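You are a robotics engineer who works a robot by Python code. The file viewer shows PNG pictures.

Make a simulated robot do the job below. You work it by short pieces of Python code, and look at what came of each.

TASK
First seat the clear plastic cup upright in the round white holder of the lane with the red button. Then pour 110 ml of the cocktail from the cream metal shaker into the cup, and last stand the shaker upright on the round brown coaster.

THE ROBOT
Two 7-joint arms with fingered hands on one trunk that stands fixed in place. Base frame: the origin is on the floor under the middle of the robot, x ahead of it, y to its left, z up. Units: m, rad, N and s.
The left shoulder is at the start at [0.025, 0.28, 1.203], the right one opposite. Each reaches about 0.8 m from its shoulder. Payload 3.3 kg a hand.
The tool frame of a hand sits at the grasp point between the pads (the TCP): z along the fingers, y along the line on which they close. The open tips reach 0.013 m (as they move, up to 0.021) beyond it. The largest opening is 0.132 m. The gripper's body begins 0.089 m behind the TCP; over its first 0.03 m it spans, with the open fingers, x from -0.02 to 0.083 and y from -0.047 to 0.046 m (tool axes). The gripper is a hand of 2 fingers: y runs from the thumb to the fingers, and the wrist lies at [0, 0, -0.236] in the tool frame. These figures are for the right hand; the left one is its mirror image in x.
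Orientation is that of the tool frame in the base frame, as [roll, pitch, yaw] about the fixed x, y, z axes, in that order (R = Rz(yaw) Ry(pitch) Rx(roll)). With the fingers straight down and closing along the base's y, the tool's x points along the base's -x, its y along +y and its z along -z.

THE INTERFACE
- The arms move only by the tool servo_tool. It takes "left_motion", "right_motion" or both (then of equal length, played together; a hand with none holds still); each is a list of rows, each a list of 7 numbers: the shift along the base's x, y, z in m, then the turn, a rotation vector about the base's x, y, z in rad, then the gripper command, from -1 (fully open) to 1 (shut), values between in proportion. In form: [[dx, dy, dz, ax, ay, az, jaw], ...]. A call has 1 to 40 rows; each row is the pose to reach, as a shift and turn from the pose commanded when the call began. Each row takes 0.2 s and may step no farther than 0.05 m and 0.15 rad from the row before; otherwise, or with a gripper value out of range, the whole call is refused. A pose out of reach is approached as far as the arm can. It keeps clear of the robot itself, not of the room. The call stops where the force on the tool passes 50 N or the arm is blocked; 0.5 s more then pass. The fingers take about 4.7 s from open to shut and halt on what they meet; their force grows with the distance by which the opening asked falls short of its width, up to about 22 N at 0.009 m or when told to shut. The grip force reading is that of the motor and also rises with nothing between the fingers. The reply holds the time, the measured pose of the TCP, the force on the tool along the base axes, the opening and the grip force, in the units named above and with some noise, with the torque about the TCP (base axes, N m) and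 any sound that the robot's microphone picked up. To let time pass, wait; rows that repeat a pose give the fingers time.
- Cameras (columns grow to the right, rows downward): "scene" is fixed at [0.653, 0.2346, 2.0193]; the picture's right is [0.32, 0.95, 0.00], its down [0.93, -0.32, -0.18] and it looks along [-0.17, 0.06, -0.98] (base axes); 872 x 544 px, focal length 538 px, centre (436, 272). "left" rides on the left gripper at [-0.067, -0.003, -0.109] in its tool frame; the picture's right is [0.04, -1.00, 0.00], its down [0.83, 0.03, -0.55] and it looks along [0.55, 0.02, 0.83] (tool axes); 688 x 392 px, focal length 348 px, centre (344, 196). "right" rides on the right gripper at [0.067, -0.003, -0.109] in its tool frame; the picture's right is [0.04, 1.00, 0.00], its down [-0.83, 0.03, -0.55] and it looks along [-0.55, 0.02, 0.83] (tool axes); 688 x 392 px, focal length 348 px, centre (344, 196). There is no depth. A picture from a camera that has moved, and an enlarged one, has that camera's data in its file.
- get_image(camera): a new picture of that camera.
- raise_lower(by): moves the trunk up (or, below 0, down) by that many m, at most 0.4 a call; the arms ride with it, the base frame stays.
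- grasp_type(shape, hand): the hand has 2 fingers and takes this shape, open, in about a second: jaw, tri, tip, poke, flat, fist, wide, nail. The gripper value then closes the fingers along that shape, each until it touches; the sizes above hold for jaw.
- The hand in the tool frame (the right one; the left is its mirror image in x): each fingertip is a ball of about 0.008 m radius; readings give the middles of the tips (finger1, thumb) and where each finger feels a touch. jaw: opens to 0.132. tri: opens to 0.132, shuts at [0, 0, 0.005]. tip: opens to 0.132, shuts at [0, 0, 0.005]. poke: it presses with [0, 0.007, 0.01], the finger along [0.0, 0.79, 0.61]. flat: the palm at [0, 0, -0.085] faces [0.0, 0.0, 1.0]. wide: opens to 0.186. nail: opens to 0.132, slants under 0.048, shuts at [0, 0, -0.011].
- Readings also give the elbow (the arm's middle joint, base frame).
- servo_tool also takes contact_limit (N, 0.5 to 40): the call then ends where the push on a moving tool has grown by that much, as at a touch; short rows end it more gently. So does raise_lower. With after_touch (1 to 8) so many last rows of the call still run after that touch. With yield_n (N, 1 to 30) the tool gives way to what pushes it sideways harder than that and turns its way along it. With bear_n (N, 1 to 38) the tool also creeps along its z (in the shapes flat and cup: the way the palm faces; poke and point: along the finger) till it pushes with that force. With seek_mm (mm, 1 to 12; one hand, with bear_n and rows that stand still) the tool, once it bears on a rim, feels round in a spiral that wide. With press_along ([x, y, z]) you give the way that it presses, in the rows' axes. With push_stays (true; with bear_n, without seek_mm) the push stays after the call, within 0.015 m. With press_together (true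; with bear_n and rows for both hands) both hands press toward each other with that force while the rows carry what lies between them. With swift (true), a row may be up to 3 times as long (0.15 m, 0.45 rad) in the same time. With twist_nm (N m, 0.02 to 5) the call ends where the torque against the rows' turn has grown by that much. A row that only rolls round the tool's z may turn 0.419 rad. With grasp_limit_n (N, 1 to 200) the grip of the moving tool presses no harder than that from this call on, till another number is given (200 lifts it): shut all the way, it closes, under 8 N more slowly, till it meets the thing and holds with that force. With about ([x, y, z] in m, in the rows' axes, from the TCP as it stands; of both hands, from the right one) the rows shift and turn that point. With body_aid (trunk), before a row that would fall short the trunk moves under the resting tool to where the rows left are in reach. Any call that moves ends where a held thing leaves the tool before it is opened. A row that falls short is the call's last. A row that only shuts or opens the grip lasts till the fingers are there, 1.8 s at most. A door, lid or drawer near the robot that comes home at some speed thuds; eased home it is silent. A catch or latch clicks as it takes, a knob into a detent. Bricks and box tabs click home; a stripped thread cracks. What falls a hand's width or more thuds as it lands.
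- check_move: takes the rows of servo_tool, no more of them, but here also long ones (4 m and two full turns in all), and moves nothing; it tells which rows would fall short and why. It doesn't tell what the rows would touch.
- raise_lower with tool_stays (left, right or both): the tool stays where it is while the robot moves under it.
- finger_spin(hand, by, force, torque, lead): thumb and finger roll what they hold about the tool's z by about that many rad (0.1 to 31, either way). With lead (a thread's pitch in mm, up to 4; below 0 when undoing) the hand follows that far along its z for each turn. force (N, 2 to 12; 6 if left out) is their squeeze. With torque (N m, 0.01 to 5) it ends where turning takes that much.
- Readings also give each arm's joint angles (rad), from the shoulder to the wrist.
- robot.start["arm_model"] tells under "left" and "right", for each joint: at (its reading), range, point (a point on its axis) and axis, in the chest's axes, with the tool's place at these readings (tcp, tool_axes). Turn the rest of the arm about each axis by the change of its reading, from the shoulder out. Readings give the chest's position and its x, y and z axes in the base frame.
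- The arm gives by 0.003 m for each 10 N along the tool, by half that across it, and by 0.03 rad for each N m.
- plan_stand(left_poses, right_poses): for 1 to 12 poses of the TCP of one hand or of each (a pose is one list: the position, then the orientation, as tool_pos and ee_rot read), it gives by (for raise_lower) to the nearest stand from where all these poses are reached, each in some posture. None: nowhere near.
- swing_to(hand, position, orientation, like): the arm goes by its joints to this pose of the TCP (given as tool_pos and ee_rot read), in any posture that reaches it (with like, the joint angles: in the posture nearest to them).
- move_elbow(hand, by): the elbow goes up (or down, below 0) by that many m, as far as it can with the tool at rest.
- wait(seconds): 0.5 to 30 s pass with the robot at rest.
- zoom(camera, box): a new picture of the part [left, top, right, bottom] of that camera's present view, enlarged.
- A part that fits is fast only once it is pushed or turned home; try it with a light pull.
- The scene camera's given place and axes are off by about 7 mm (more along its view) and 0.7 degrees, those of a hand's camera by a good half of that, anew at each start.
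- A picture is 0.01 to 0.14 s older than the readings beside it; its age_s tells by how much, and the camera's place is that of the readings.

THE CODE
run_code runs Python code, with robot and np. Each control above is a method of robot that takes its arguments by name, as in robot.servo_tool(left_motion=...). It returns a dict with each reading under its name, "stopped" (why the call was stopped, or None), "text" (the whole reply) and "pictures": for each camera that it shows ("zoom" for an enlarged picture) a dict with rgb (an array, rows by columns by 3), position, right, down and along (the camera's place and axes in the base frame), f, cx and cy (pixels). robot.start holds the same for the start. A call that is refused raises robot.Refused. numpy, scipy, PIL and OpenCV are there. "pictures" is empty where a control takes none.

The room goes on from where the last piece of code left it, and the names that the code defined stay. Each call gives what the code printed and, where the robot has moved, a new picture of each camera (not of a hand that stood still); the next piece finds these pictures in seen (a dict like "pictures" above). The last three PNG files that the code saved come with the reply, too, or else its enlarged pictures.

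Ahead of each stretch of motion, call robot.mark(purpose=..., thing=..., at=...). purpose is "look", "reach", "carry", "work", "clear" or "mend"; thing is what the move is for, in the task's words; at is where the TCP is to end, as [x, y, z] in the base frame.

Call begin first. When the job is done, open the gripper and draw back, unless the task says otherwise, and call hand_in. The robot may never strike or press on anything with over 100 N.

Request:
begin()

```text
The code runs in /workdir/runs/start0.
t: 0.0
left_tool_pos: [0.1956, 0.286, 1.2063]
left_ee_rot: [-3.14, 0.0, -3.14]
left_contact_force: [0.0, -0.7, -0.1]
left_torque: [-0.01, 0.0, 0.0]
left_width: 0.1319
left_grasp_force: 0.1
left_shape: jaw
left_fingertips: [[-0.001, 0.0735, 0.0052], [0.0001, -0.0748, 0.0062]]
left_joint angles: [0.166, 2.552, 0.82, 2.21, -1.25, 1.278, -1.866]
left_elbow: [0.0067, 0.4244, 1.4557]
right_tool_pos: [0.2815, 0.0417, 1.2597]
right_ee_rot: [-3.141, -0.005, 3.141]
right_contact_force: [0.2, -0.1, 0.2]
right_torque: [0.0, -0.02, -0.02]
right_width: 0.132
right_grasp_force: 0.1
right_shape: jaw
right_fingertips: [[-0.0001, 0.0737, 0.0046], [-0.0002, -0.0737, 0.0041]]
right_joint angles: [2.684, -0.311, -2.295, 0.913, 0.979, 1.772, -2.866]
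right_elbow: [0.1672, -0.1706, 1.4338]
trunk travel left (down, up): [-0.484, 0.277]
chest position: [0.0075, 0.0029, 1.2015]
chest axes: [[0.9997, 0.0004, -0.0256], [-0.0004, 1.0, -0.0016], [0.0256, 0.0016, 0.9997]]
at 0 s; pictures: scene, right, left
```

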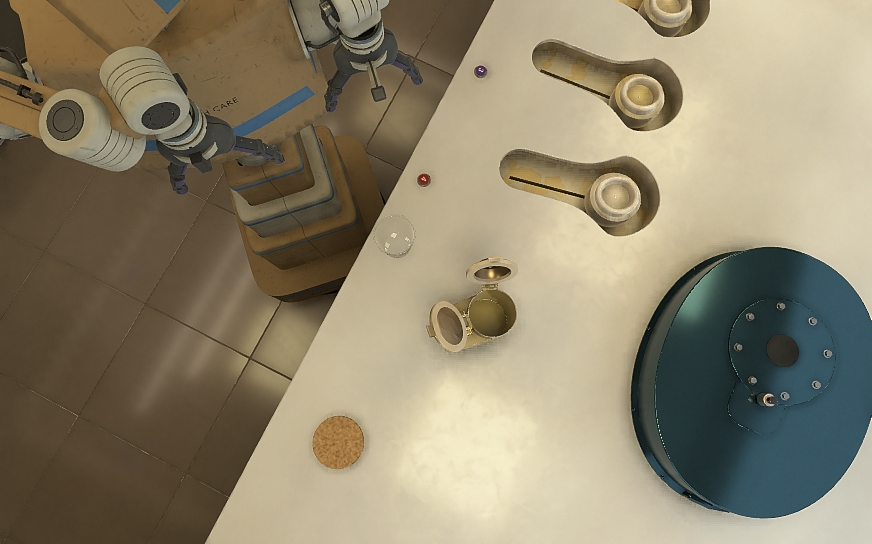

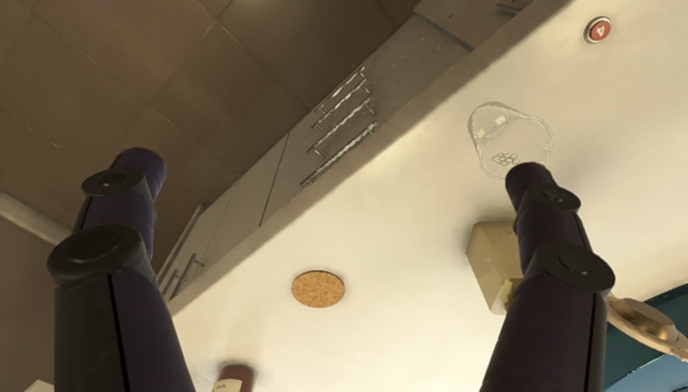

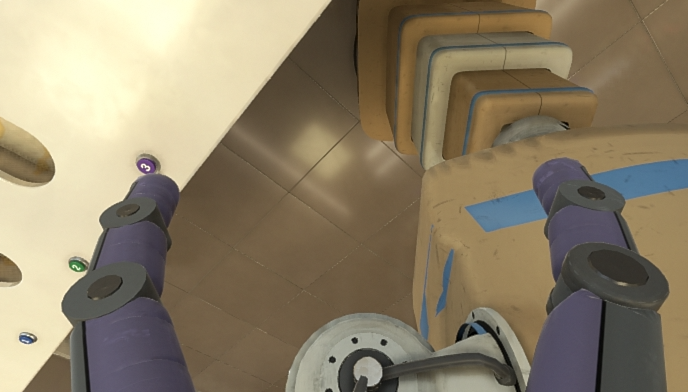

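```python
from PIL import Image
S=robot.start
print(S.keys())
for c,p in S['pictures'].items():
    print(c,{k:v for k,v in p.items() if k!='rgb'})
print(S['arm_model'])
z1=robot.zoom(camera='scene',box=[410,240,540,370])
z2=robot.zoom(camera='scene',box=[360,160,460,270])
z3=robot.zoom(camera='scene',box=[490,130,680,250])
for z in (z1,z2,z3): print({k:v for k,v in z['pictures']['zoom'].items() if k!='rgb'}, z['pictures']['zoom']['rgb'].shape)
```

```text
dict_keys(['stopped', 'text', 't', 'left_tool_pos', 'left_ee_rot', 'left_contact_force', 'left_torque', 'left_width', 'left_grasp_force', 'left_shape', 'left_fingertips', 'left_joint angles', 'left_elbow', 'right_tool_pos', 'right_ee_rot', 'right_contact_force', 'right_torque', 'right_width', 'right_grasp_force', 'right_shape', 'right_fingertips', 'right_joint angles', 'right_elbow', 'trunk travel left (down, up)', 'chest position', 'chest axes', 'pictures', 'arm_model'])
scene {'position': array([0.653 , 0.2346, 2.0193]), 'right': array([0.3214, 0.9469, 0.    ]), 'down': array([ 0.9322, -0.3164, -0.1756]), 'along': array([-0.1663,  0.0565, -0.9845]), 'f': 538.4, 'cx': 436.0, 'cy': 272.0, 'age_s': 0.123}
right {'position': array([0.2137, 0.0387, 1.3681]), 'right': array([-4.040e-02,  9.992e-01, -4.000e-04]), 'down': array([0.8344, 0.0339, 0.5501]), 'along': array([ 0.5497,  0.0218, -0.8351]), 'f': 347.9, 'cx': 344.0, 'cy': 196.0, 'age_s': 0.029}
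left {'position': array([0.2625, 0.2853, 1.3148]), 'right': array([-0.038 , -0.9993,  0.0013]), 'down': array([-0.8328,  0.0325,  0.5527]), 'along': array([-0.5523,  0.0198, -0.8334]), 'f': 347.9, 'cx': 344.0, 'cy': 196.0, 'age_s': 0.024}
{'left': {'at': [0.16511, 2.55202, 0.81996, 2.20959, -1.24948, 1.2781, -1.86558], 'range': [[-1.15192, 2.96706], [-0.40143, 2.56563], [-2.56563, 2.56563], [0.03491, 2.51327], [-1.46608, 1.46608], [-2.00713, 2.00713], [-3.00197, 3.00197]], 'point': [[0.0175, 0.2122, 0.0012], [0.0175, 0.2783, 0.0013], [0.0054, 0.3267, 0.073], [-0.0057, 0.4226, 0.2548], [0.1139, 0.2627, 0.2669], [0.1793, 0.2825, 0.2482], [0.1808, 0.2826, 0.1933]], 'axis': [[0.0, -1.0, -0.0016], [0.9861, -0.0002, 0.1664], [0.1383, -0.5547, -0.8205], [0.784, 0.5675, -0.2515], [-0.2498, -0.0825, -0.9648], [-0.2916, 0.9565, -0.0063], [-0.0273, -0.0017, 0.9996]], 'slides': [False, False, False, False, False, False, False], 'tcp': [0.1857, 0.2829, 0.012], 'tool_axes': [[-0.9996, -0.0011, -0.0273], [-0.0011, 1.0, 0.0017], [0.0273, 0.0017, -0.9996]]}, 'right': {'at': [2.68362, -0.31137, -2.29511, 0.91333, 0.97843, 1.77221, -2.8667], 'range': [[-1.15192, 2.96706], [-0.40143, 2.56563], [-2.56563, 2.56563], [0.03491, 2.51327], [-1.46608, 1.46608], [-2.00713, 2.00713], [-3.00197, 3.00197]], 'point': [[0.0175, -0.2161, 0.0005], [0.0175, -0.2822, 0.0004], [0.0541, -0.2555, 0.0751], [0.1535, -0.1732, 0.2354], [0.2825, -0.0299, 0.2888], [0.2633, 0.0368, 0.3027], [0.2647, 0.0369, 0.2477]], 'axis': [[0.0, -1.0, -0.0016], [0.8978, 0.0008, -0.4403], [0.4192, 0.3049, 0.8552], [-0.7619, 0.6305, 0.1486], [0.03, -0.1949, 0.9804], [-0.9622, -0.2713, -0.0245], [0.0248, 0.0024, -0.9997]], 'slides': [False, False, False, False, False, False, False], 'tcp': [0.2692, 0.0374, 0.0664], 'tool_axes': [[-0.9997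, 0.0002, -0.0248], [0.0001, 1.0, 0.0025], [0.0248, 0.0024, -0.9997]]}}
{'position': array([0.653 , 0.2346, 2.0193]), 'right': array([0.3214, 0.9469, 0.    ]), 'down': array([ 0.9322, -0.3164, -0.1756]), 'along': array([-0.1663,  0.0565, -0.9845]), 'f': 2253.0, 'cx': 272.8, 'cy': 133.9, 'age_s': 0.123} (544, 872, 3)
{'position': array([0.653 , 0.2346, 2.0193]), 'right': array([0.3214, 0.9469, 0.    ]), 'down': array([ 0.9322, -0.3164, -0.1756]), 'along': array([-0.1663,  0.0565, -0.9845]), 'f': 2662.6, 'cx': 564.6, 'cy': 553.9, 'age_s': 0.123} (544, 872, 3)
{'position': array([0.653 , 0.2346, 2.0193]), 'right': array([0.3214, 0.9469, 0.    ]), 'down': array([ 0.9322, -0.3164, -0.1756]), 'along': array([-0.1663,  0.0565, -0.9845]), 'f': 2440.7, 'cx': -239.5, 'cy': 643.7, 'age_s': 0.123} (544, 872, 3)
at 0 s; pictures: 002_zoom.png, 003_zoom.png, 004_zoom.png
```

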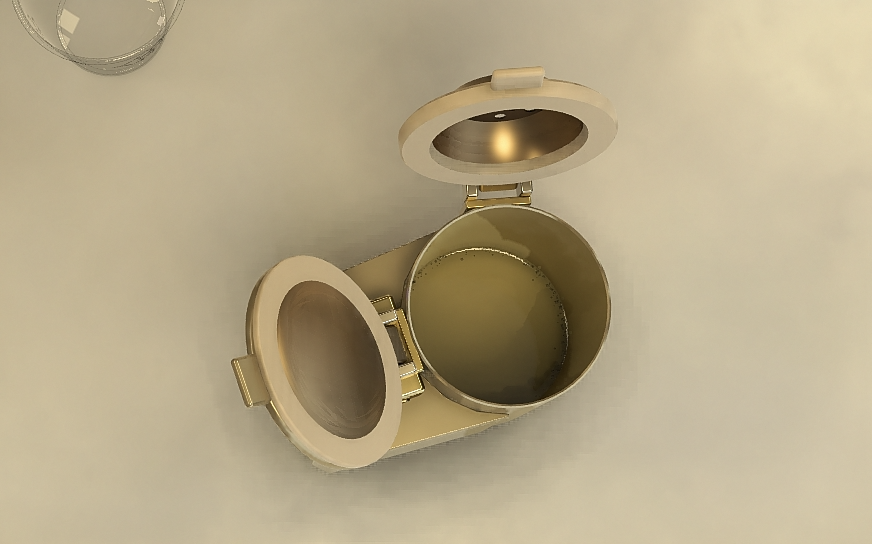

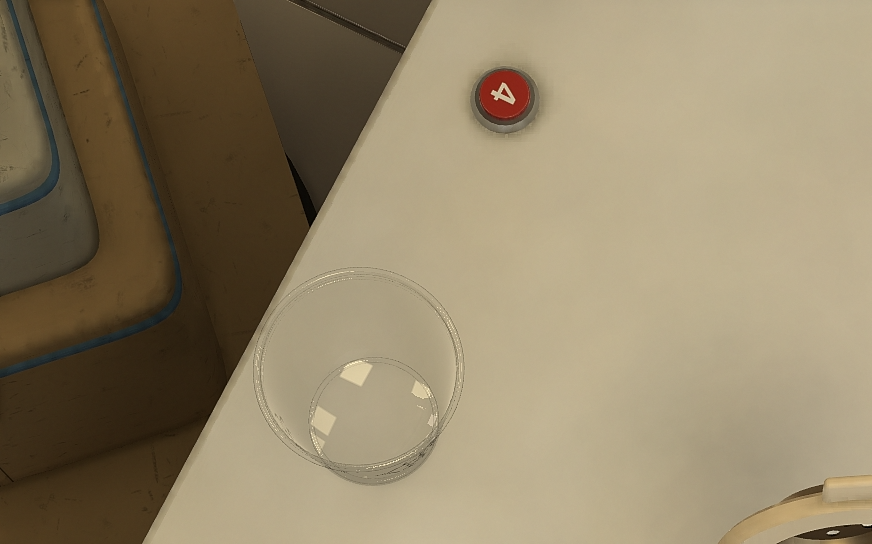

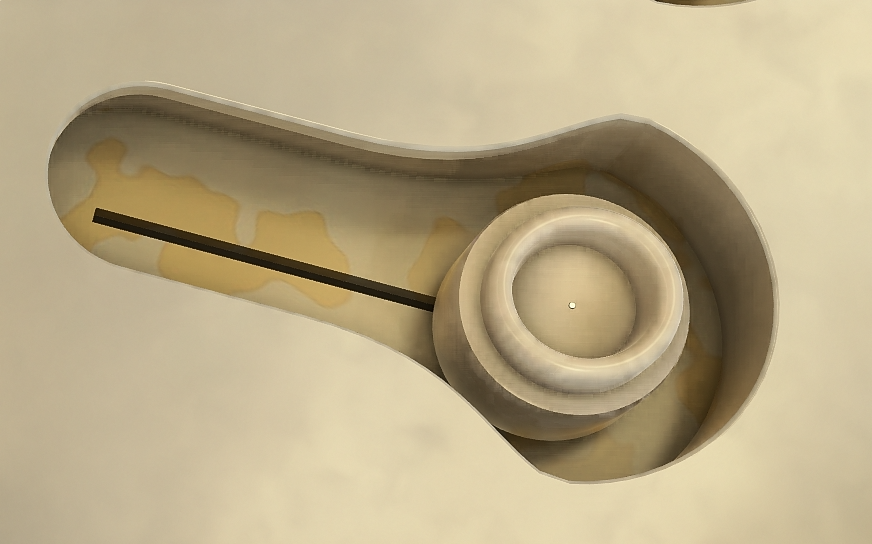

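```python
r1=robot.zoom(camera='right',box=[440,190,688,392])
r2=robot.zoom(camera='right',box=[450,80,580,200])
r3=robot.zoom(camera='right',box=[560,0,640,60])
r4=robot.zoom(camera='right',box=[270,255,370,325])
z4=robot.zoom(camera='scene',box=[290,400,390,490])
for i,z in enumerate((r1,r2,r3)): Image.fromarray(z['pictures']['zoom']['rgb']).save(f'a{i}.png')
```

```text
at 0 s; pictures: a0.png, a1.png, a2.png
```

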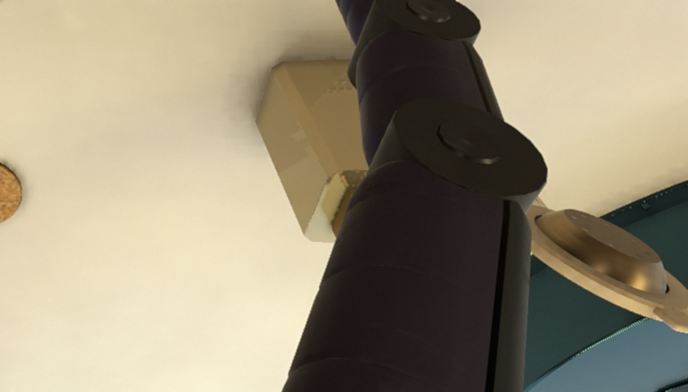

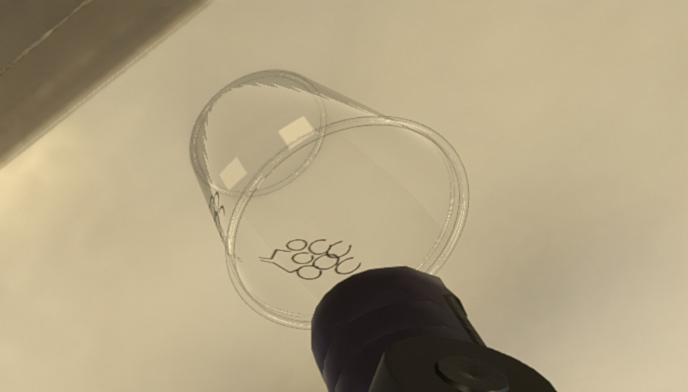

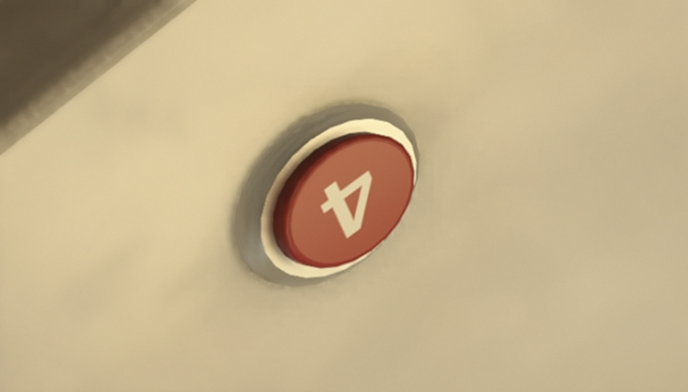

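```python
def Z(z): return z['pictures']['zoom']
def ray(p,u,v):
    d=np.array(p['along'])+np.array(p['right'])*(u-p['cx'])/p['f']+np.array(p['down'])*(v-p['cy'])/p['f']
    return np.array(p['position']),d/np.linalg.norm(d)
def onz(p,u,v,z):
    o,d=ray(p,u,v); return o+d*(z-o[2])/d[2]
def tri(*rs):
    A=np.zeros((3,3));b=np.zeros(3)
    for o,d in rs:
        M=np.eye(3)-np.outer(d,d);A+=M;b+=M@o
    x=np.linalg.solve(A,b)
    return x,[round(float(np.linalg.norm(np.cross(x-o,d))),4) for o,d in rs]
def proj(p,X):
    X=np.atleast_2d(X)-np.array(p['position'])
    a=X@np.array(p['along'])
    return np.stack([p['cx']+p['f']*(X@np.array(p['right']))/a,p['cy']+p['f']*(X@np.array(p['down']))/a],-1)
np.set_printoptions(precision=4,suppress=True)
print('button',tri(ray(Z(z2),504,94),ray(Z(r3),348,201)))
print('cup bottom',tri(ray(Z(z2),373,420),ray(Z(r2),258,132)))
print('cup rim',tri(ray(Z(z2),359,369),ray(Z(r2),347,222)))
P=S['pictures']
print('coaster',tri(ray(P['scene'],338.5,442),ray(P['right'],318,288.5)))
print('purple',tri(ray(P['scene'],481,71),ray(P['left'],147.5,165)))
Image.fromarray(Z(r4)['rgb']).save('a0.png');Image.fromarray(Z(z4)['rgb']).save('a1.png')
```

```text
button (array([0.2658, 0.3392, 0.9214]), [0.0025, 0.0025])
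cup bottom (array([0.3831, 0.2417, 0.9121]), [0.0028, 0.0028])
cup rim (array([0.3828, 0.2425, 0.9998]), [0.003, 0.003])
coaster (array([0.7271, 0.0078, 0.9122]), [0.0019, 0.0019])
purple (array([0.0701, 0.5359, 0.9313]), [0.0051, 0.0051])
at 0 s; pictures: a0.png, a1.png
```

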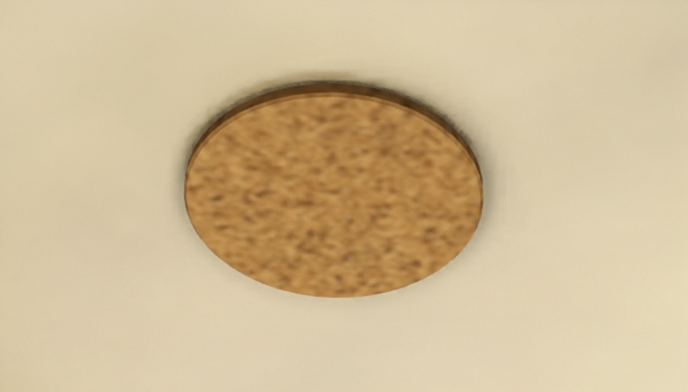

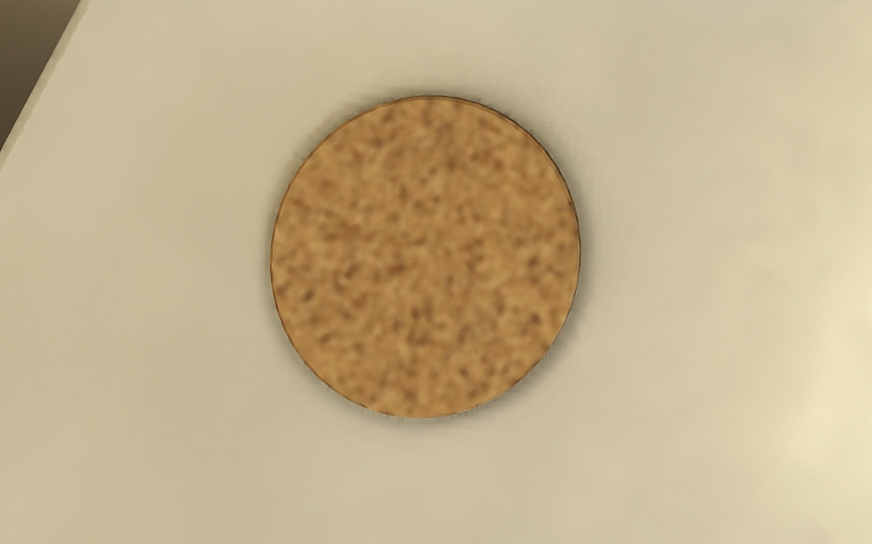

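```python
import cv2
from PIL import ImageDraw
def topdown(p,z,x0,x1,y0,y1,s=1000,step=0.1):
    # up = +x, left = +y
    H=int((x1-x0)*s);W=int((y1-y0)*s)
    xs=x1-np.arange(H)/s; ys=y1-np.arange(W)/s
    X,Y=np.meshgrid(xs,ys,indexing='ij')
    uv=proj(p,np.stack([X.ravel(),Y.ravel(),np.full(X.size,z)],-1)).reshape(H,W,2).astype(np.float32)
    im=Image.fromarray(cv2.remap(p['rgb'],uv[...,0],uv[...,1],cv2.INTER_CUBIC))
    d=ImageDraw.Draw(im)
    for x in np.arange(np.ceil(x0/step)*step,x1,step):
        d.line([(0,(x1-x)*s),(W,(x1-x)*s)],fill=(255,0,0));d.text((2,(x1-x)*s),f'x{x:.2f}',fill=(255,0,0))
    for y in np.arange(np.ceil(y0/step)*step,y1,step):
        d.line([((y1-y)*s,0),((y1-y)*s,H)],fill=(0,0,255));d.text(((y1-y)*s+2,2),f'y{y:.2f}',fill=(0,0,255))
    return im
topdown(P['scene'],0.91,-0.1,1.1,-0.3,1.1,700).save('a0.png')
for z in (0.86,0.88,0.90,0.92,0.94):
    print(z,onz(Z(z3),572,305,z),onz(Z(z3),582,301,z),np.linalg.norm(onz(Z(z3),513,300,z)-onz(Z(z3),637,300,z)))
for z in (1.0,1.03,1.06,1.09):
    print(z,onz(Z(z1),509,305,z),np.linalg.norm(onz(Z(z1),408,305,z)-onz(Z(z1),610,305,z)))
z5=robot.zoom(camera='scene',box=[420,250,530,360])
z6=robot.zoom(camera='scene',box=[575,150,665,240])
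Image.fromarray(Z(z5)['rgb']).save('a1.png');Image.fromarray(Z(z6)['rgb']).save('a2.png')
```

```text
0.86 [0.425 0.736 0.86 ] [0.4247 0.7414 0.86  ] 0.06136449444423167
0.88 [0.429  0.7273 0.88  ] [0.4286 0.7327 0.88  ] 0.060305847080404665
0.9 [0.4329 0.7187 0.9   ] [0.4326 0.724  0.9   ] 0.059247199716577624
0.92 [0.4368 0.71   0.92  ] [0.4365 0.7152 0.92  ] 0.05818855235275062
0.94 [0.4408 0.7014 0.94  ] [0.4405 0.7065 0.94  ] 0.057129904988923653
1.0 [0.5899 0.3692 1.    ] 0.09158309099167442
1.03 [0.5917 0.3652 1.03  ] 0.08888762083593012
1.06 [0.5936 0.3613 1.06  ] 0.08619215068018578
1.09 [0.5954 0.3573 1.09  ] 0.08349668052444137
at 0 s; pictures: a0.png, a1.png, a2.png
```

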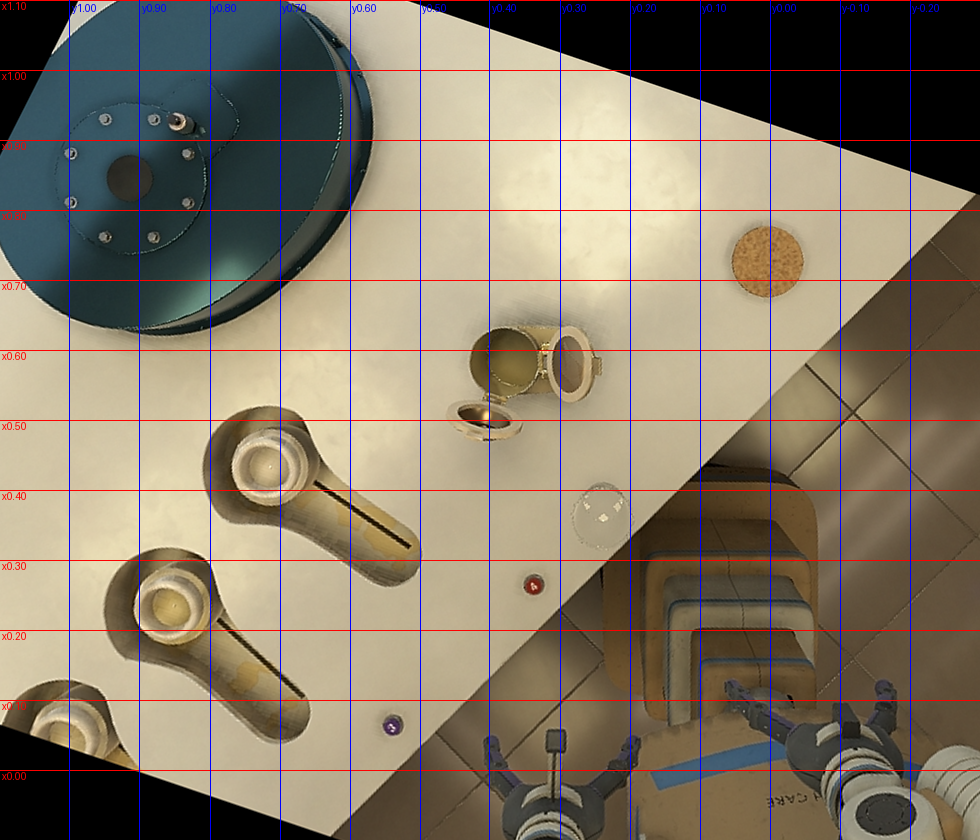

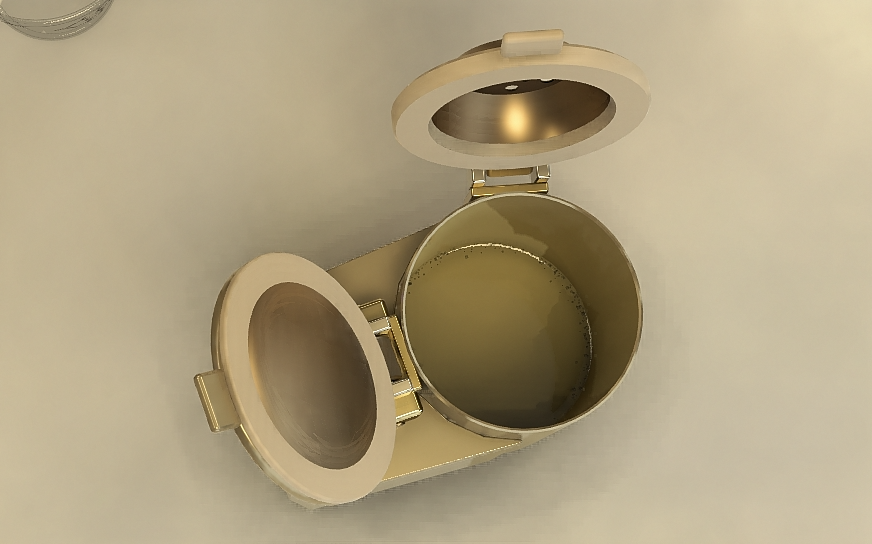

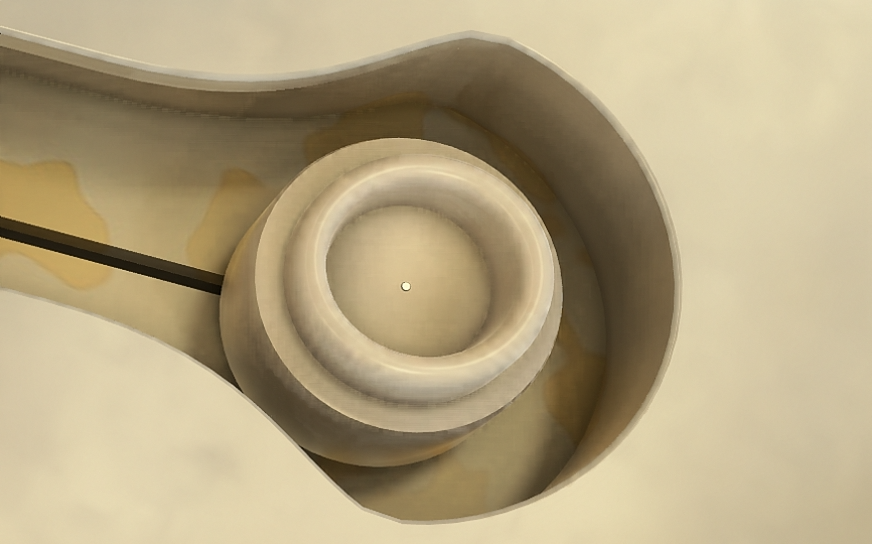

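```python
for uv in [(275,65),(284,61),(257,122),(345,59)]:
    print(uv,onz(Z(r1),*uv,0.908))
def height(p,u,v,xy):
    o,d=ray(p,u,v); t=np.dot(np.array(xy[:2])-o[:2],d[:2])/np.dot(d[:2],d[:2]); return o+d*t
print(height(Z(r1),328,183,onz(Z(r1),275,65,0.908)))
print(height(Z(r1),305,237,onz(Z(r1),257,122,0.908)))
r5=robot.zoom(camera='right',box=[455,210,535,325])
r6=robot.zoom(camera='right',box=[588,280,688,370])
Image.fromarray(Z(r5)['rgb']).save('a0.png');Image.fromarray(Z(r6)['rgb']).save('a1.png')
z7=robot.zoom(camera='scene',box=[420,290,500,360])
Image.fromarray(Z(z7)['rgb']).save('a2.png')
```

```text
(275, 65) [0.5626 0.2719 0.908 ]
(284, 61) [0.558  0.2785 0.908 ]
(257, 122) [0.6285 0.2717 0.908 ]
(345, 59) [0.5538 0.3301 0.908 ]
[0.565  0.2683 1.0392]
[0.6288 0.2712 1.0346]
at 0 s; pictures: a0.png, a1.png, a2.png
```

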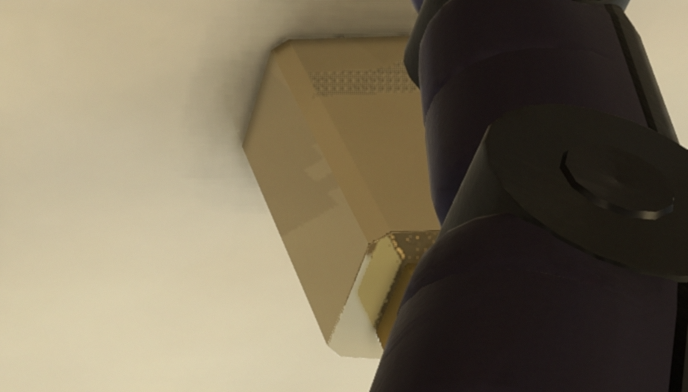

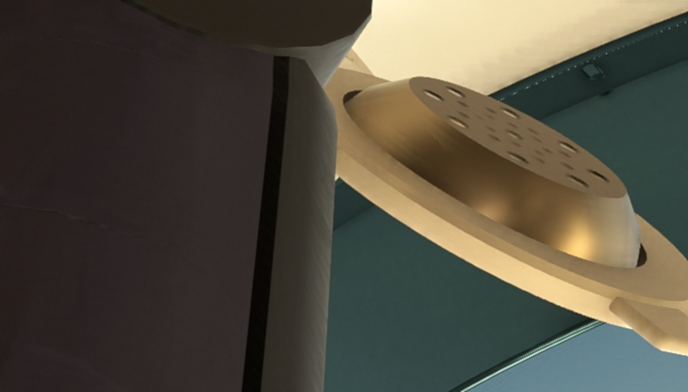

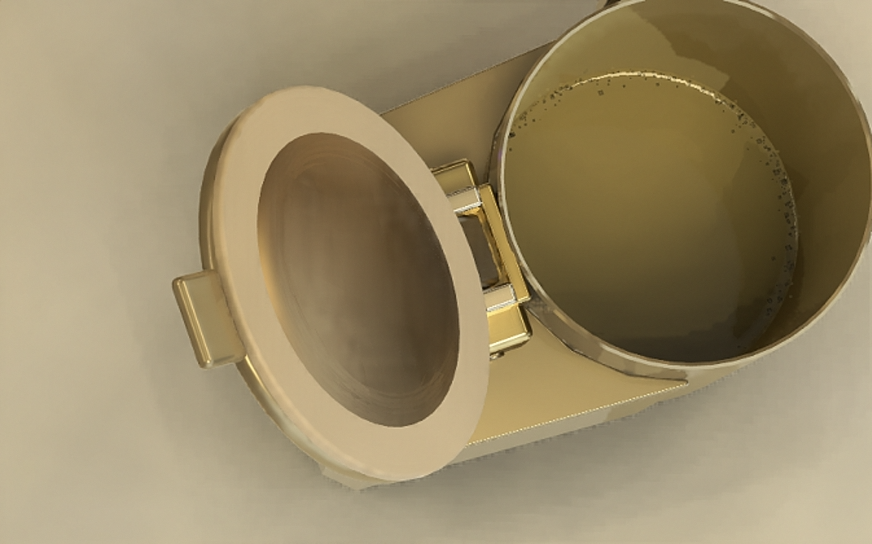

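```python
print('tab', tri(ray(Z(r6),655,347),ray(Z(z5),503,37)))
for z in (1.08,1.10,1.12):
    print(z,onz(Z(z5),523,312,z),np.linalg.norm(onz(Z(z5),403,312,z)-onz(Z(z5),644,312,z)))
for uv in [(382,115),(550,42),(470,444),(688,383),(360,490)]:
    print(uv,onz(Z(z7),*uv,1.037),onz(Z(z7),*uv,0.908))
for z in (1.17,1.19,1.21): print('cap tab',onz(Z(z7),190,322,z))
from scipy.spatial.transform import Rotation as Rot, Slerp
from scipy.optimize import least_squares
AM=S['arm_model']
def fk(hand,q,cp,cax):
    m=AM[hand];R=np.eye(3);t=np.zeros(3);pts=[]
    for i in range(7):
        p=np.array(m['point'][i]);a=np.array(m['axis'][i]);a=a/np.linalg.norm(a)
        pts.append(R@p+t)
        Ri=Rot.from_rotvec(a*(q[i]-m['at'][i])).as_matrix()
        t=t+R@(p-Ri@p);R=R@Ri
    tcp=R@np.array(m['tcp'])+t;Rt=R@np.array(m['tool_axes']).T
    C=np.array(cax).T
    return C@tcp+cp,C@Rt,np.array(pts)@C.T+cp
CP=np.array(S['chest position']);CA=S['chest axes']
for h in ('left','right'):
    print(fk(h,S[h+'_joint angles'],CP,CA))
```

```text
tab (array([0.5144, 0.371 , 1.1763]), [0.0013, 0.0013])
1.08 [0.5952 0.3587 1.08  ] 0.08519419644638081
1.1 [0.5965 0.3561 1.1   ] 0.08338020312270616
1.12 [0.5977 0.3535 1.12  ] 0.08156620979903156
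(382, 115) [0.555  0.3009 1.037 ] [0.5421 0.3097 0.908 ]
(550, 42) [0.5513 0.3443 1.037 ] [0.538  0.3587 0.908 ]
(470, 444) [0.6342 0.2952 1.037 ] [0.6318 0.3032 0.908 ]
(688, 383) [0.6373 0.348  1.037 ] [0.6352 0.3629 0.908 ]
(360, 490) [0.636  0.2675 1.037 ] [0.6338 0.2718 0.908 ]
cap tab [0.5955 0.2415 1.17  ]
cap tab [0.5969 0.2413 1.19  ]
cap tab [0.5982 0.2411 1.21  ]
(array([0.1933, 0.286 , 1.2084]), array([[-1.    , -0.0014,  0.0024],
       [-0.0015,  1.    ,  0.0006],
       [-0.0024,  0.0006, -1.    ]]), array([[0.0249, 0.2151, 1.2019],
       [0.0249, 0.2812, 1.2019],
       [0.0146, 0.3297, 1.2738],
       [0.0079, 0.4259, 1.4557],
       [0.1278, 0.2661, 1.465 ],
       [0.1927, 0.2859, 1.4446],
       [0.1929, 0.2859, 1.3897]]))
(array([0.2783, 0.0406, 1.2612]), array([[-1.    ,  0.    , -0.0002],
       [ 0.    ,  1.    ,  0.0017],
       [ 0.0002,  0.0018, -1.    ]]), array([[ 0.0251, -0.2132,  1.2019],
       [ 0.0251, -0.2793,  1.2019],
       [ 0.0636, -0.2525,  1.2756],
       [ 0.167 , -0.17  ,  1.4333],
       [ 0.2972, -0.0266,  1.4833],
       [ 0.2783,  0.0401,  1.4976],
       [ 0.2784,  0.0402,  1.4426]]))
at 0 s; pictures: none, as the robot has not moved
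```

```python
def Rh(yaw,pitch,roll=0,hand='left'):
    # fingers point along yaw (deg), pitched down by pitch; camera on top; roll about fingers (right-handed)
    y,p=np.radians([yaw,pitch])
    z=np.array([np.cos(y)*np.cos(p),np.sin(y)*np.cos(p),-np.sin(p)])
    up=np.array([np.cos(y)*np.sin(p),np.sin(y)*np.sin(p),np.cos(p)])
    x=-up if hand=='left' else up
    R=np.stack([x,np.cross(z,x),z],1)
    return Rot.from_rotvec(z*np.radians(roll)).as_matrix()@R
def pose(p,R): return [float(a) for a in list(p)+list(Rot.from_matrix(R).as_euler('xyz'))]
import warnings;warnings.filterwarnings('ignore')
for yaw in (90,75,60,45,0,-45,-60,-75,-90):
    for pitch in (1,30):
        r=robot.plan_stand(left_poses=[pose([0.596,0.335,0.995],Rh(yaw,pitch))])
        print(yaw,pitch,r['text'][:200])
for yaw in (90,75,60,45):
    r=robot.plan_stand(right_poses=[pose([0.596,0.335,0.995],Rh(yaw,1,hand='right'))])
    print('R',yaw,r['text'][:200])
for yaw in (90,60,30,0,-30,-60,-90):
    r=robot.plan_stand(left_poses=[pose([0.727,0.008,1.0],Rh(yaw,1))])
    print('coaster',yaw,r['text'][:200])
```

```text
90 1 by: None
90 30 by: None
75 1 by: -0.3
75 30 by: -0.1
60 1 by: 0.0
60 30 by: 0.0
45 1 by: -0.1
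45 30 by: 0.0
0 1 by: 0.0
0 30 by: 0.0
-45 1 by: -0.2
-45 30 by: -0.1
-60 1 by: -0.3
-60 30 by: -0.1
-75 1 by: None
-75 30 by: None
-90 1 by: None
-90 30 by: None
R 90 by: None
R 75 by: None
R 60 by: None
R 45 by: None
coaster 90 by: None
coaster 60 by: None
coaster 30 by: None
coaster 0 by: -0.2
coaster -30 by: -0.3
coaster -60 by: None
coaster -90 by: None
at 0 s; pictures: scene
```

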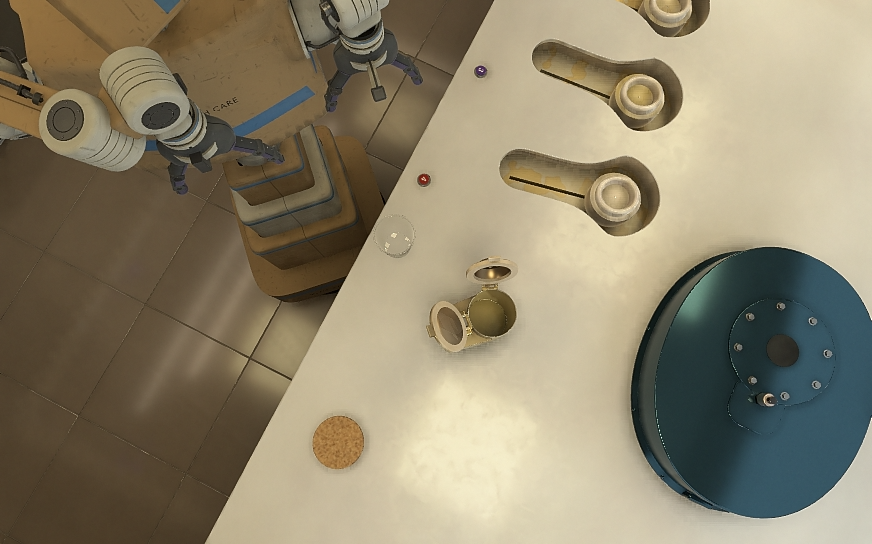

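```python
def Rm(e): return Rot.from_euler('xyz',e).as_matrix()
cur={'left':(np.array(S['left_tool_pos']),Rm(S['left_ee_rot'])),'right':(np.array(S['right_tool_pos']),Rm(S['right_ee_rot']))}
def rows(hand,poses,jaws,start=None):
    p0,R0=start or cur[hand]
    if np.isscalar(jaws): jaws=[jaws]*len(poses)
    return [[float(a) for a in list(np.array(p)-p0)+list(Rot.from_matrix(R@R0.T).as_rotvec())+[j]] for (p,R),j in zip(poses,jaws)]
cupP=np.array([0.383,0.242,0.976])
for yaw in (-30,-15,0,15,30):
    ps=[(cupP+[-0.02,0,0.09],Rh(yaw,57)),(cupP,Rh(yaw,57)),(cupP+[0,0,0.08],Rh(yaw,57)),(np.array([0.435,0.715,1.06]),Rh(40,57)),(np.array([0.435,0.715,0.96]),Rh(40,57))]
    r=robot.check_move(left_motion=rows('left',ps,-1))
    print(yaw,r['text'])
print({k:v for k,v in r.items() if k!='pictures'})
for yaw in (-60,-65,-70,-75):
  for pitch in (15,25,35):
    print(yaw,pitch,robot.plan_stand(left_poses=[pose([0.596,0.342,1.01],Rh(yaw,pitch))])['text'])
for yaw in (0,-10,-20,-30,-40):
  for pitch in (15,25,35):
    print('coaster',yaw,pitch,robot.plan_stand(left_poses=[pose([0.727,0.008,1.015],Rh(yaw,pitch))])['text'])
```

```text
-30 every row is in reach
left fingertips at the last pose, as now bent (base frame): [[0.389, 0.773, 0.958], [0.484, 0.659, 0.958]]
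-15 left hand would fall short: row 1, 2, 3 (row 1: joint 2, 4 at its end (1 is at the shoulder); short by 0.054 m and 0.157 rad; another posture of the arm reaches the last pose; with body_aid the robot looks for a place from which the rows are in reach)
left fingertips at the last pose, as now bent (base frame): [[0.389, 0.773, 0.958], [0.484, 0.659, 0.958]]
0 left hand would fall short: row 1, 2, 3 (row 1: joint 2, 4 at its end (1 is at the shoulder); short by 0.055 m and 0.157 rad; another posture of the arm reaches the last pose; with body_aid the robot looks for a place from which the rows are in reach)
left fingertips at the last pose, as now bent (base frame): [[0.389, 0.773, 0.958], [0.484, 0.659, 0.958]]
15 left hand would fall short: row 1, 2, 3 (row 1: joint 2, 4, 5 at its end (1 is at the shoulder); short by 0.033 m and 0.105 rad; another posture of the arm reaches the last pose; with body_aid the robot looks for a place from which the rows are in reach)
left fingertips at the last pose, as now bent (base frame): [[0.389, 0.773, 0.958], [0.484, 0.659, 0.958]]
30 left hand would fall short: row 1, 2, 3, 4 (row 1: joint 2, 5 at its end (1 is at the shoulder); short by 0.074 m and 0.244 rad; another posture of the arm reaches the last pose; with body_aid the robot looks for a place from which the rows are in reach)
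left fingertips at the last pose, as now bent (base frame): [[0.389, 0.773, 0.958], [0.484, 0.659, 0.958]]
{'stopped': None, 'text': 'left hand would fall short: row 1, 2, 3, 4 (row 1: joint 2, 5 at its end (1 is at the shoulder); short by 0.074 m and 0.244 rad; another posture of the arm reaches the last pose; with body_aid the robot looks for a place from which the rows are in reach)\nleft fingertips at the last pose, as now bent (base frame): [[0.389, 0.773, 0.958], [0.484, 0.659, 0.958]]', 'left hand would fall short': 'row 1, 2, 3, 4 (row 1: joint 2, 5 at its end (1 is at the shoulder); short by 0.074 m and 0.244 rad; another posture of the arm reaches the last pose; with body_aid the robot looks for a place from which the rows are in reach)', 'left fingertips at the last pose, as now bent (base frame)': [[0.389, 0.773, 0.958], [0.484, 0.659, 0.958]]}
-60 15 by: -0.2
-60 25 by: -0.1
-60 35 by: -0.1
-65 15 by: -0.2
-65 25 by: None
-65 35 by: None
-70 15 by: None
-70 25 by: None
-70 35 by: None
-75 15 by: None
-75 25 by: None
-75 35 by: None
coaster 0 15 by: None
coaster 0 25 by: None
coaster 0 35 by: None
coaster -10 15 by: -0.2
coaster -10 25 by: None
coaster -10 35 by: None
coaster -20 15 by: -0.2
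coaster -20 25 by: -0.1
coaster -20 35 by: None
coaster -30 15 by: -0.2
coaster -30 25 by: None
coaster -30 35 by: None
coaster -40 15 by: -0.2
coaster -40 25 by: None
coaster -40 35 by: None
at 0 s; pictures: scene
```

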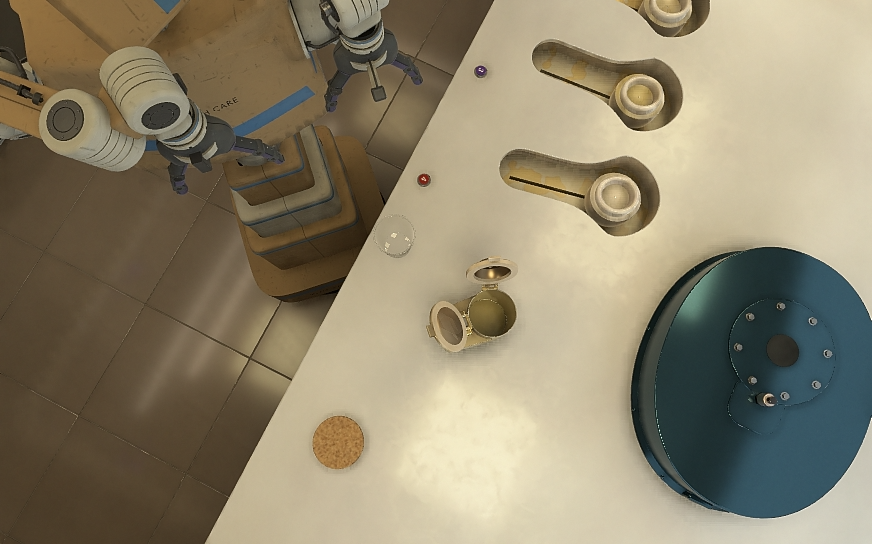

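```python
LO=np.array(AM['left']['range'])[:,0];HI=np.array(AM['left']['range'])[:,1]
def ik(hand,p,R,q0,dz=0,w=0.002):
    cp=CP+[0,0,dz]
    def f(q):
        t,Rt,_=fk(hand,q,cp,CA)
        return np.r_[t-p,0.2*Rot.from_matrix(Rt@R.T).as_rotvec(),w*(q-q0)]
    s=least_squares(f,np.clip(q0,LO+0.011,HI-0.011),bounds=(LO+0.01,HI-0.01),max_nfev=60)
    t,Rt,pts=fk(hand,s.x,cp,CA)
    return s.x,np.linalg.norm(s.fun[:6]),pts
# max wrist reach
rng=np.random.default_rng(0)
best=0
for e in np.linspace(0.035,0.6,12):
    for w5 in np.linspace(-0.6,0.6,13):
        q=np.array([1.5,0.2,0,e,w5,0,0]);t,R,pts=fk('left',q,CP,CA)
        d=np.linalg.norm(pts[5]-pts[1])
        if d>best:best=d;bq=q
print(best,bq)
for x in (0.80,0.81,0.82,0.83,0.85,0.9):
    print(x,robot.plan_stand(left_poses=[pose([x,0.28,1.0],Rh(0,1))])['text'])
for x in (0.82,0.85,0.9):
    print(x,robot.plan_stand(left_poses=[pose([x,0.28,0.75],Rh(0,1))])['text'])
sh=np.array([0.027,0.281,1.202])
for pitch in (5,10,15,20,25,30):
    print(pitch,[ (yaw,round(np.linalg.norm((np.array([0.596,0.342,1.01])-0.236*Rh(yaw,pitch)[:,2]-sh)[:2]),3)) for yaw in (-55,-60,-65,-70,60,65,70,75)], round(np.linalg.norm((np.array([0.727,0.008,1.01])-0.236*Rh(-21,pitch)[:,2]-sh)[:2]),3))
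```

```text
0.5629722295175755 [1.5    0.2    0.     0.1891 0.     0.     0.    ]
0.8 by: -0.3
0.81 by: -0.3
0.82 by: -0.3
0.83 by: None
0.85 by: None
0.9 by: None
0.82 by: -0.4
0.85 by: -0.4
0.9 by: None
5 [(-55, np.float64(0.503)), (-60, np.float64(0.523)), (-65, np.float64(0.544)), (-70, np.float64(0.564)), (60, np.float64(0.473)), (65, np.float64(0.494)), (70, np.float64(0.514)), (75, np.float64(0.535))] 0.516
10 [(-55, np.float64(0.503)), (-60, np.float64(0.523)), (-65, np.float64(0.544)), (-70, np.float64(0.564)), (60, np.float64(0.474)), (65, np.float64(0.494)), (70, np.float64(0.514)), (75, np.float64(0.534))] 0.519
15 [(-55, np.float64(0.503)), (-60, np.float64(0.523)), (-65, np.float64(0.543)), (-70, np.float64(0.563)), (60, np.float64(0.475)), (65, np.float64(0.495)), (70, np.float64(0.514)), (75, np.float64(0.534))] 0.523
20 [(-55, np.float64(0.504)), (-60, np.float64(0.523)), (-65, np.float64(0.543)), (-70, np.float64(0.562)), (60, np.float64(0.476)), (65, np.float64(0.495)), (70, np.float64(0.515)), (75, np.float64(0.534))] 0.53
25 [(-55, np.float64(0.505)), (-60, np.float64(0.524)), (-65, np.float64(0.542)), (-70, np.float64(0.561)), (60, np.float64(0.478)), (65, np.float64(0.497)), (70, np.float64(0.515)), (75, np.float64(0.534))] 0.537
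30 [(-55, np.float64(0.506)), (-60, np.float64(0.524)), (-65, np.float64(0.542)), (-70, np.float64(0.56)), (60, np.float64(0.481)), (65, np.float64(0.498)), (70, np.float64(0.516)), (75, np.float64(0.534))] 0.547
at 0 s; pictures: scene
```

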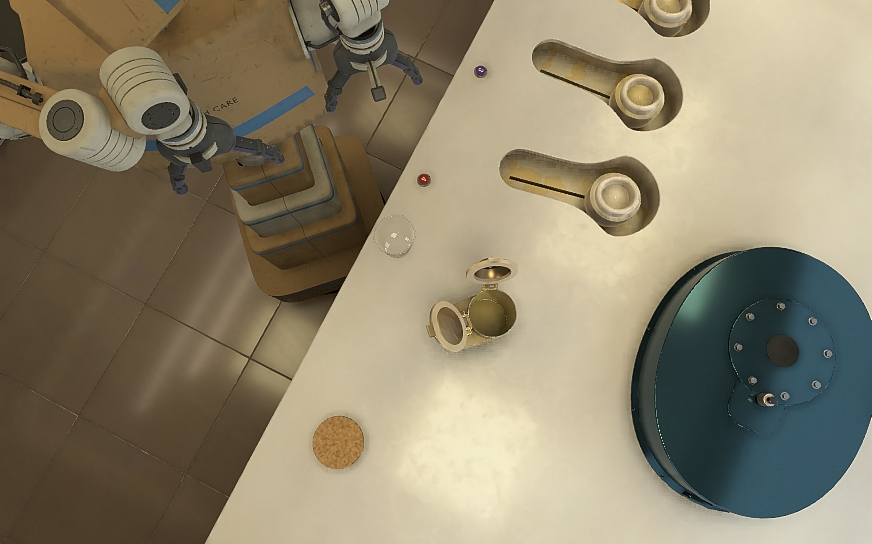

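```python
def tiltR(dirdeg,th):
    a=np.radians(dirdeg); return Rot.from_rotvec(np.radians(th)*np.array([-np.sin(a),np.cos(a),0])).as_matrix()
def interp(ps,n=8):
    out=[]
    for (p0,R0),(p1,R1) in zip(ps[:-1],ps[1:]):
        sl=Slerp([0,1],Rot.from_matrix([R0,R1]))
        for s in np.linspace(0,1,n+1)[1:]: out.append((p0+(p1-p0)*s,sl(s).as_matrix()))
    return out
A=np.array
def seq(dz,cy=-30,cp=57,gy=-63,gp=20,py=100):
    G=A([0.598,0.342,1.015]);Rg=Rh(gy,gp)
    return [('start',cur['left'][0]+[0,0,dz],cur['left'][1]),
     ('precup',cupP+[-0.02,0.012,0.075],Rh(cy,cp)),('cup',cupP,Rh(cy,cp)),('lift',cupP+[0,0.02,0.08],Rh(cy,cp)),
     ('over',A([0.435,0.715,1.06]),Rh(10,cp)),('seat',A([0.435,0.715,0.96]),Rh(10,cp)),('up',A([0.43,0.71,1.06]),Rh(5,cp)),
     ('pre',G-0.13*Rg[:,2],Rg),('grasp',G,Rg),('lift',G+[-0.02,0.02,0.05],Rg),
     ('mid',A([0.57,0.55,1.06]),Rh(20,gp)),
     ('prepour',A([0.53,0.73,1.06]),tiltR(py+80,30)@Rh(py-10,gp)),
     ('pour',A([0.52,0.745,1.04]),tiltR(py+90,80)@Rh(py,gp)),
     ('prepour',A([0.53,0.73,1.06]),tiltR(py+80,30)@Rh(py-10,gp)),
     ('mid',A([0.6,0.45,1.06]),Rh(20,gp)),
     ('overc',A([0.727,0.008,1.05]),Rh(-21,gp)),('coaster',A([0.727,0.008,1.02]),Rh(-21,gp))]
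for dz in (-0.1,):
    sq=seq(dz);q=A(S['left_joint angles'])
    for i in range(1,len(sq)):
        for p,R in interp([sq[i-1][1:],sq[i][1:]],6): q,e,pts=ik('left',p,R,q,dz)
        print(sq[i][0],np.round(q,2),round(e,4),'elbow',np.round(pts[3],3),'wrist',np.round(pts[5],3))
    r=robot.check_move(left_motion=rows('left',[(p-[0,0,dz],R) for _,p,R in sq[1:]],-1));print(r['text'])
```

```text
precup [-0.14  2.26  0.77  2.33 -0.88  0.41 -2.19] 0.0 elbow [0.078 0.493 1.297] wrist [0.252 0.318 1.249]
cup [-0.39  2.3   0.72  2.39 -0.77  0.1  -2.19] 0.0 elbow [0.128 0.486 1.283] wrist [0.272 0.306 1.174]
lift [-0.18  2.28  0.75  2.23 -0.88  0.42 -2.27] 0.0 elbow [0.087 0.49  1.297] wrist [0.272 0.326 1.254]
over [-0.45  2.26 -0.01  0.77 -0.8   0.91 -2.95] 0.0001 elbow [0.135 0.507 1.252] wrist [0.308 0.693 1.258]
seat [-0.43  2.05  0.06  1.03 -0.73  0.59 -2.94] 0.0 elbow [0.109 0.539 1.211] wrist [0.308 0.693 1.158]
up [-0.43  2.25 -0.07  0.78 -0.73  0.98 -2.99] 0.0 elbow [0.129 0.509 1.253] wrist [0.302 0.699 1.258]
pre [-1.14  2.1   0.86  0.77  0.19  1.39 -2.99] 0.0128 elbow [0.184 0.522 1.15 ] wrist [0.428 0.638 1.148]
grasp [-1.14  2.27  0.61  1.01  0.51  0.95 -2.77] 0.0202 elbow [0.217 0.494 1.159] wrist [0.474 0.524 1.109]
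lift [-1.14  2.21  0.87  0.91  0.2   1.18 -2.93] 0.0049 elbow [0.208 0.502 1.161] wrist [0.472 0.556 1.149]
mid [-0.56  1.97  0.58  1.79 -0.58 -0.57 -2.46] 0.0 elbow [0.115 0.543 1.196] wrist [0.361 0.474 1.141]
prepour [-1.14  2.56  0.73  0.67 -1.21 -0.57 -1.22] 0.0067 elbow [0.266 0.427 1.182] wrist [0.479 0.509 1.131]
pour [-1.14  2.56  0.41  0.93 -1.16 -0.67 -0.  ] 0.0174 elbow [0.264 0.433 1.176] wrist [0.457 0.515 1.066]
prepour [-1.14  2.56  0.73  0.67 -1.21 -0.57 -1.22] 0.0067 elbow [0.266 0.427 1.182] wrist [0.479 0.509 1.131]
mid [-0.69  2.35  0.63  1.83 -0.74 -0.67 -1.99] 0.0 elbow [0.184 0.476 1.252] wrist [0.391 0.374 1.141]
overc [-1.14  2.56  1.13  1.62 -0.17 -0.29 -2.64] 0.1409 elbow [0.266 0.421 1.192] wrist [0.447 0.231 1.134]
coaster [-1.14  2.56  1.08  1.64 -0.14 -0.3  -2.63] 0.1468 elbow [0.266 0.422 1.191] wrist [0.445 0.233 1.119]
left hand would fall short: row 7, 8, 9, 11, 12, 13, 15, 16 (row 7: joint 1, 7 at its end (1 is at the shoulder); short by 0.019 m and 0.087 rad; another posture of the arm reaches the last pose; with body_aid the robot looks for a place from which the rows are in reach)
left fingertips at the last pose, as now bent (base frame): [[0.757, 0.075, 1.12], [0.704, -0.064, 1.12]]
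at 0 s; pictures: scene
```

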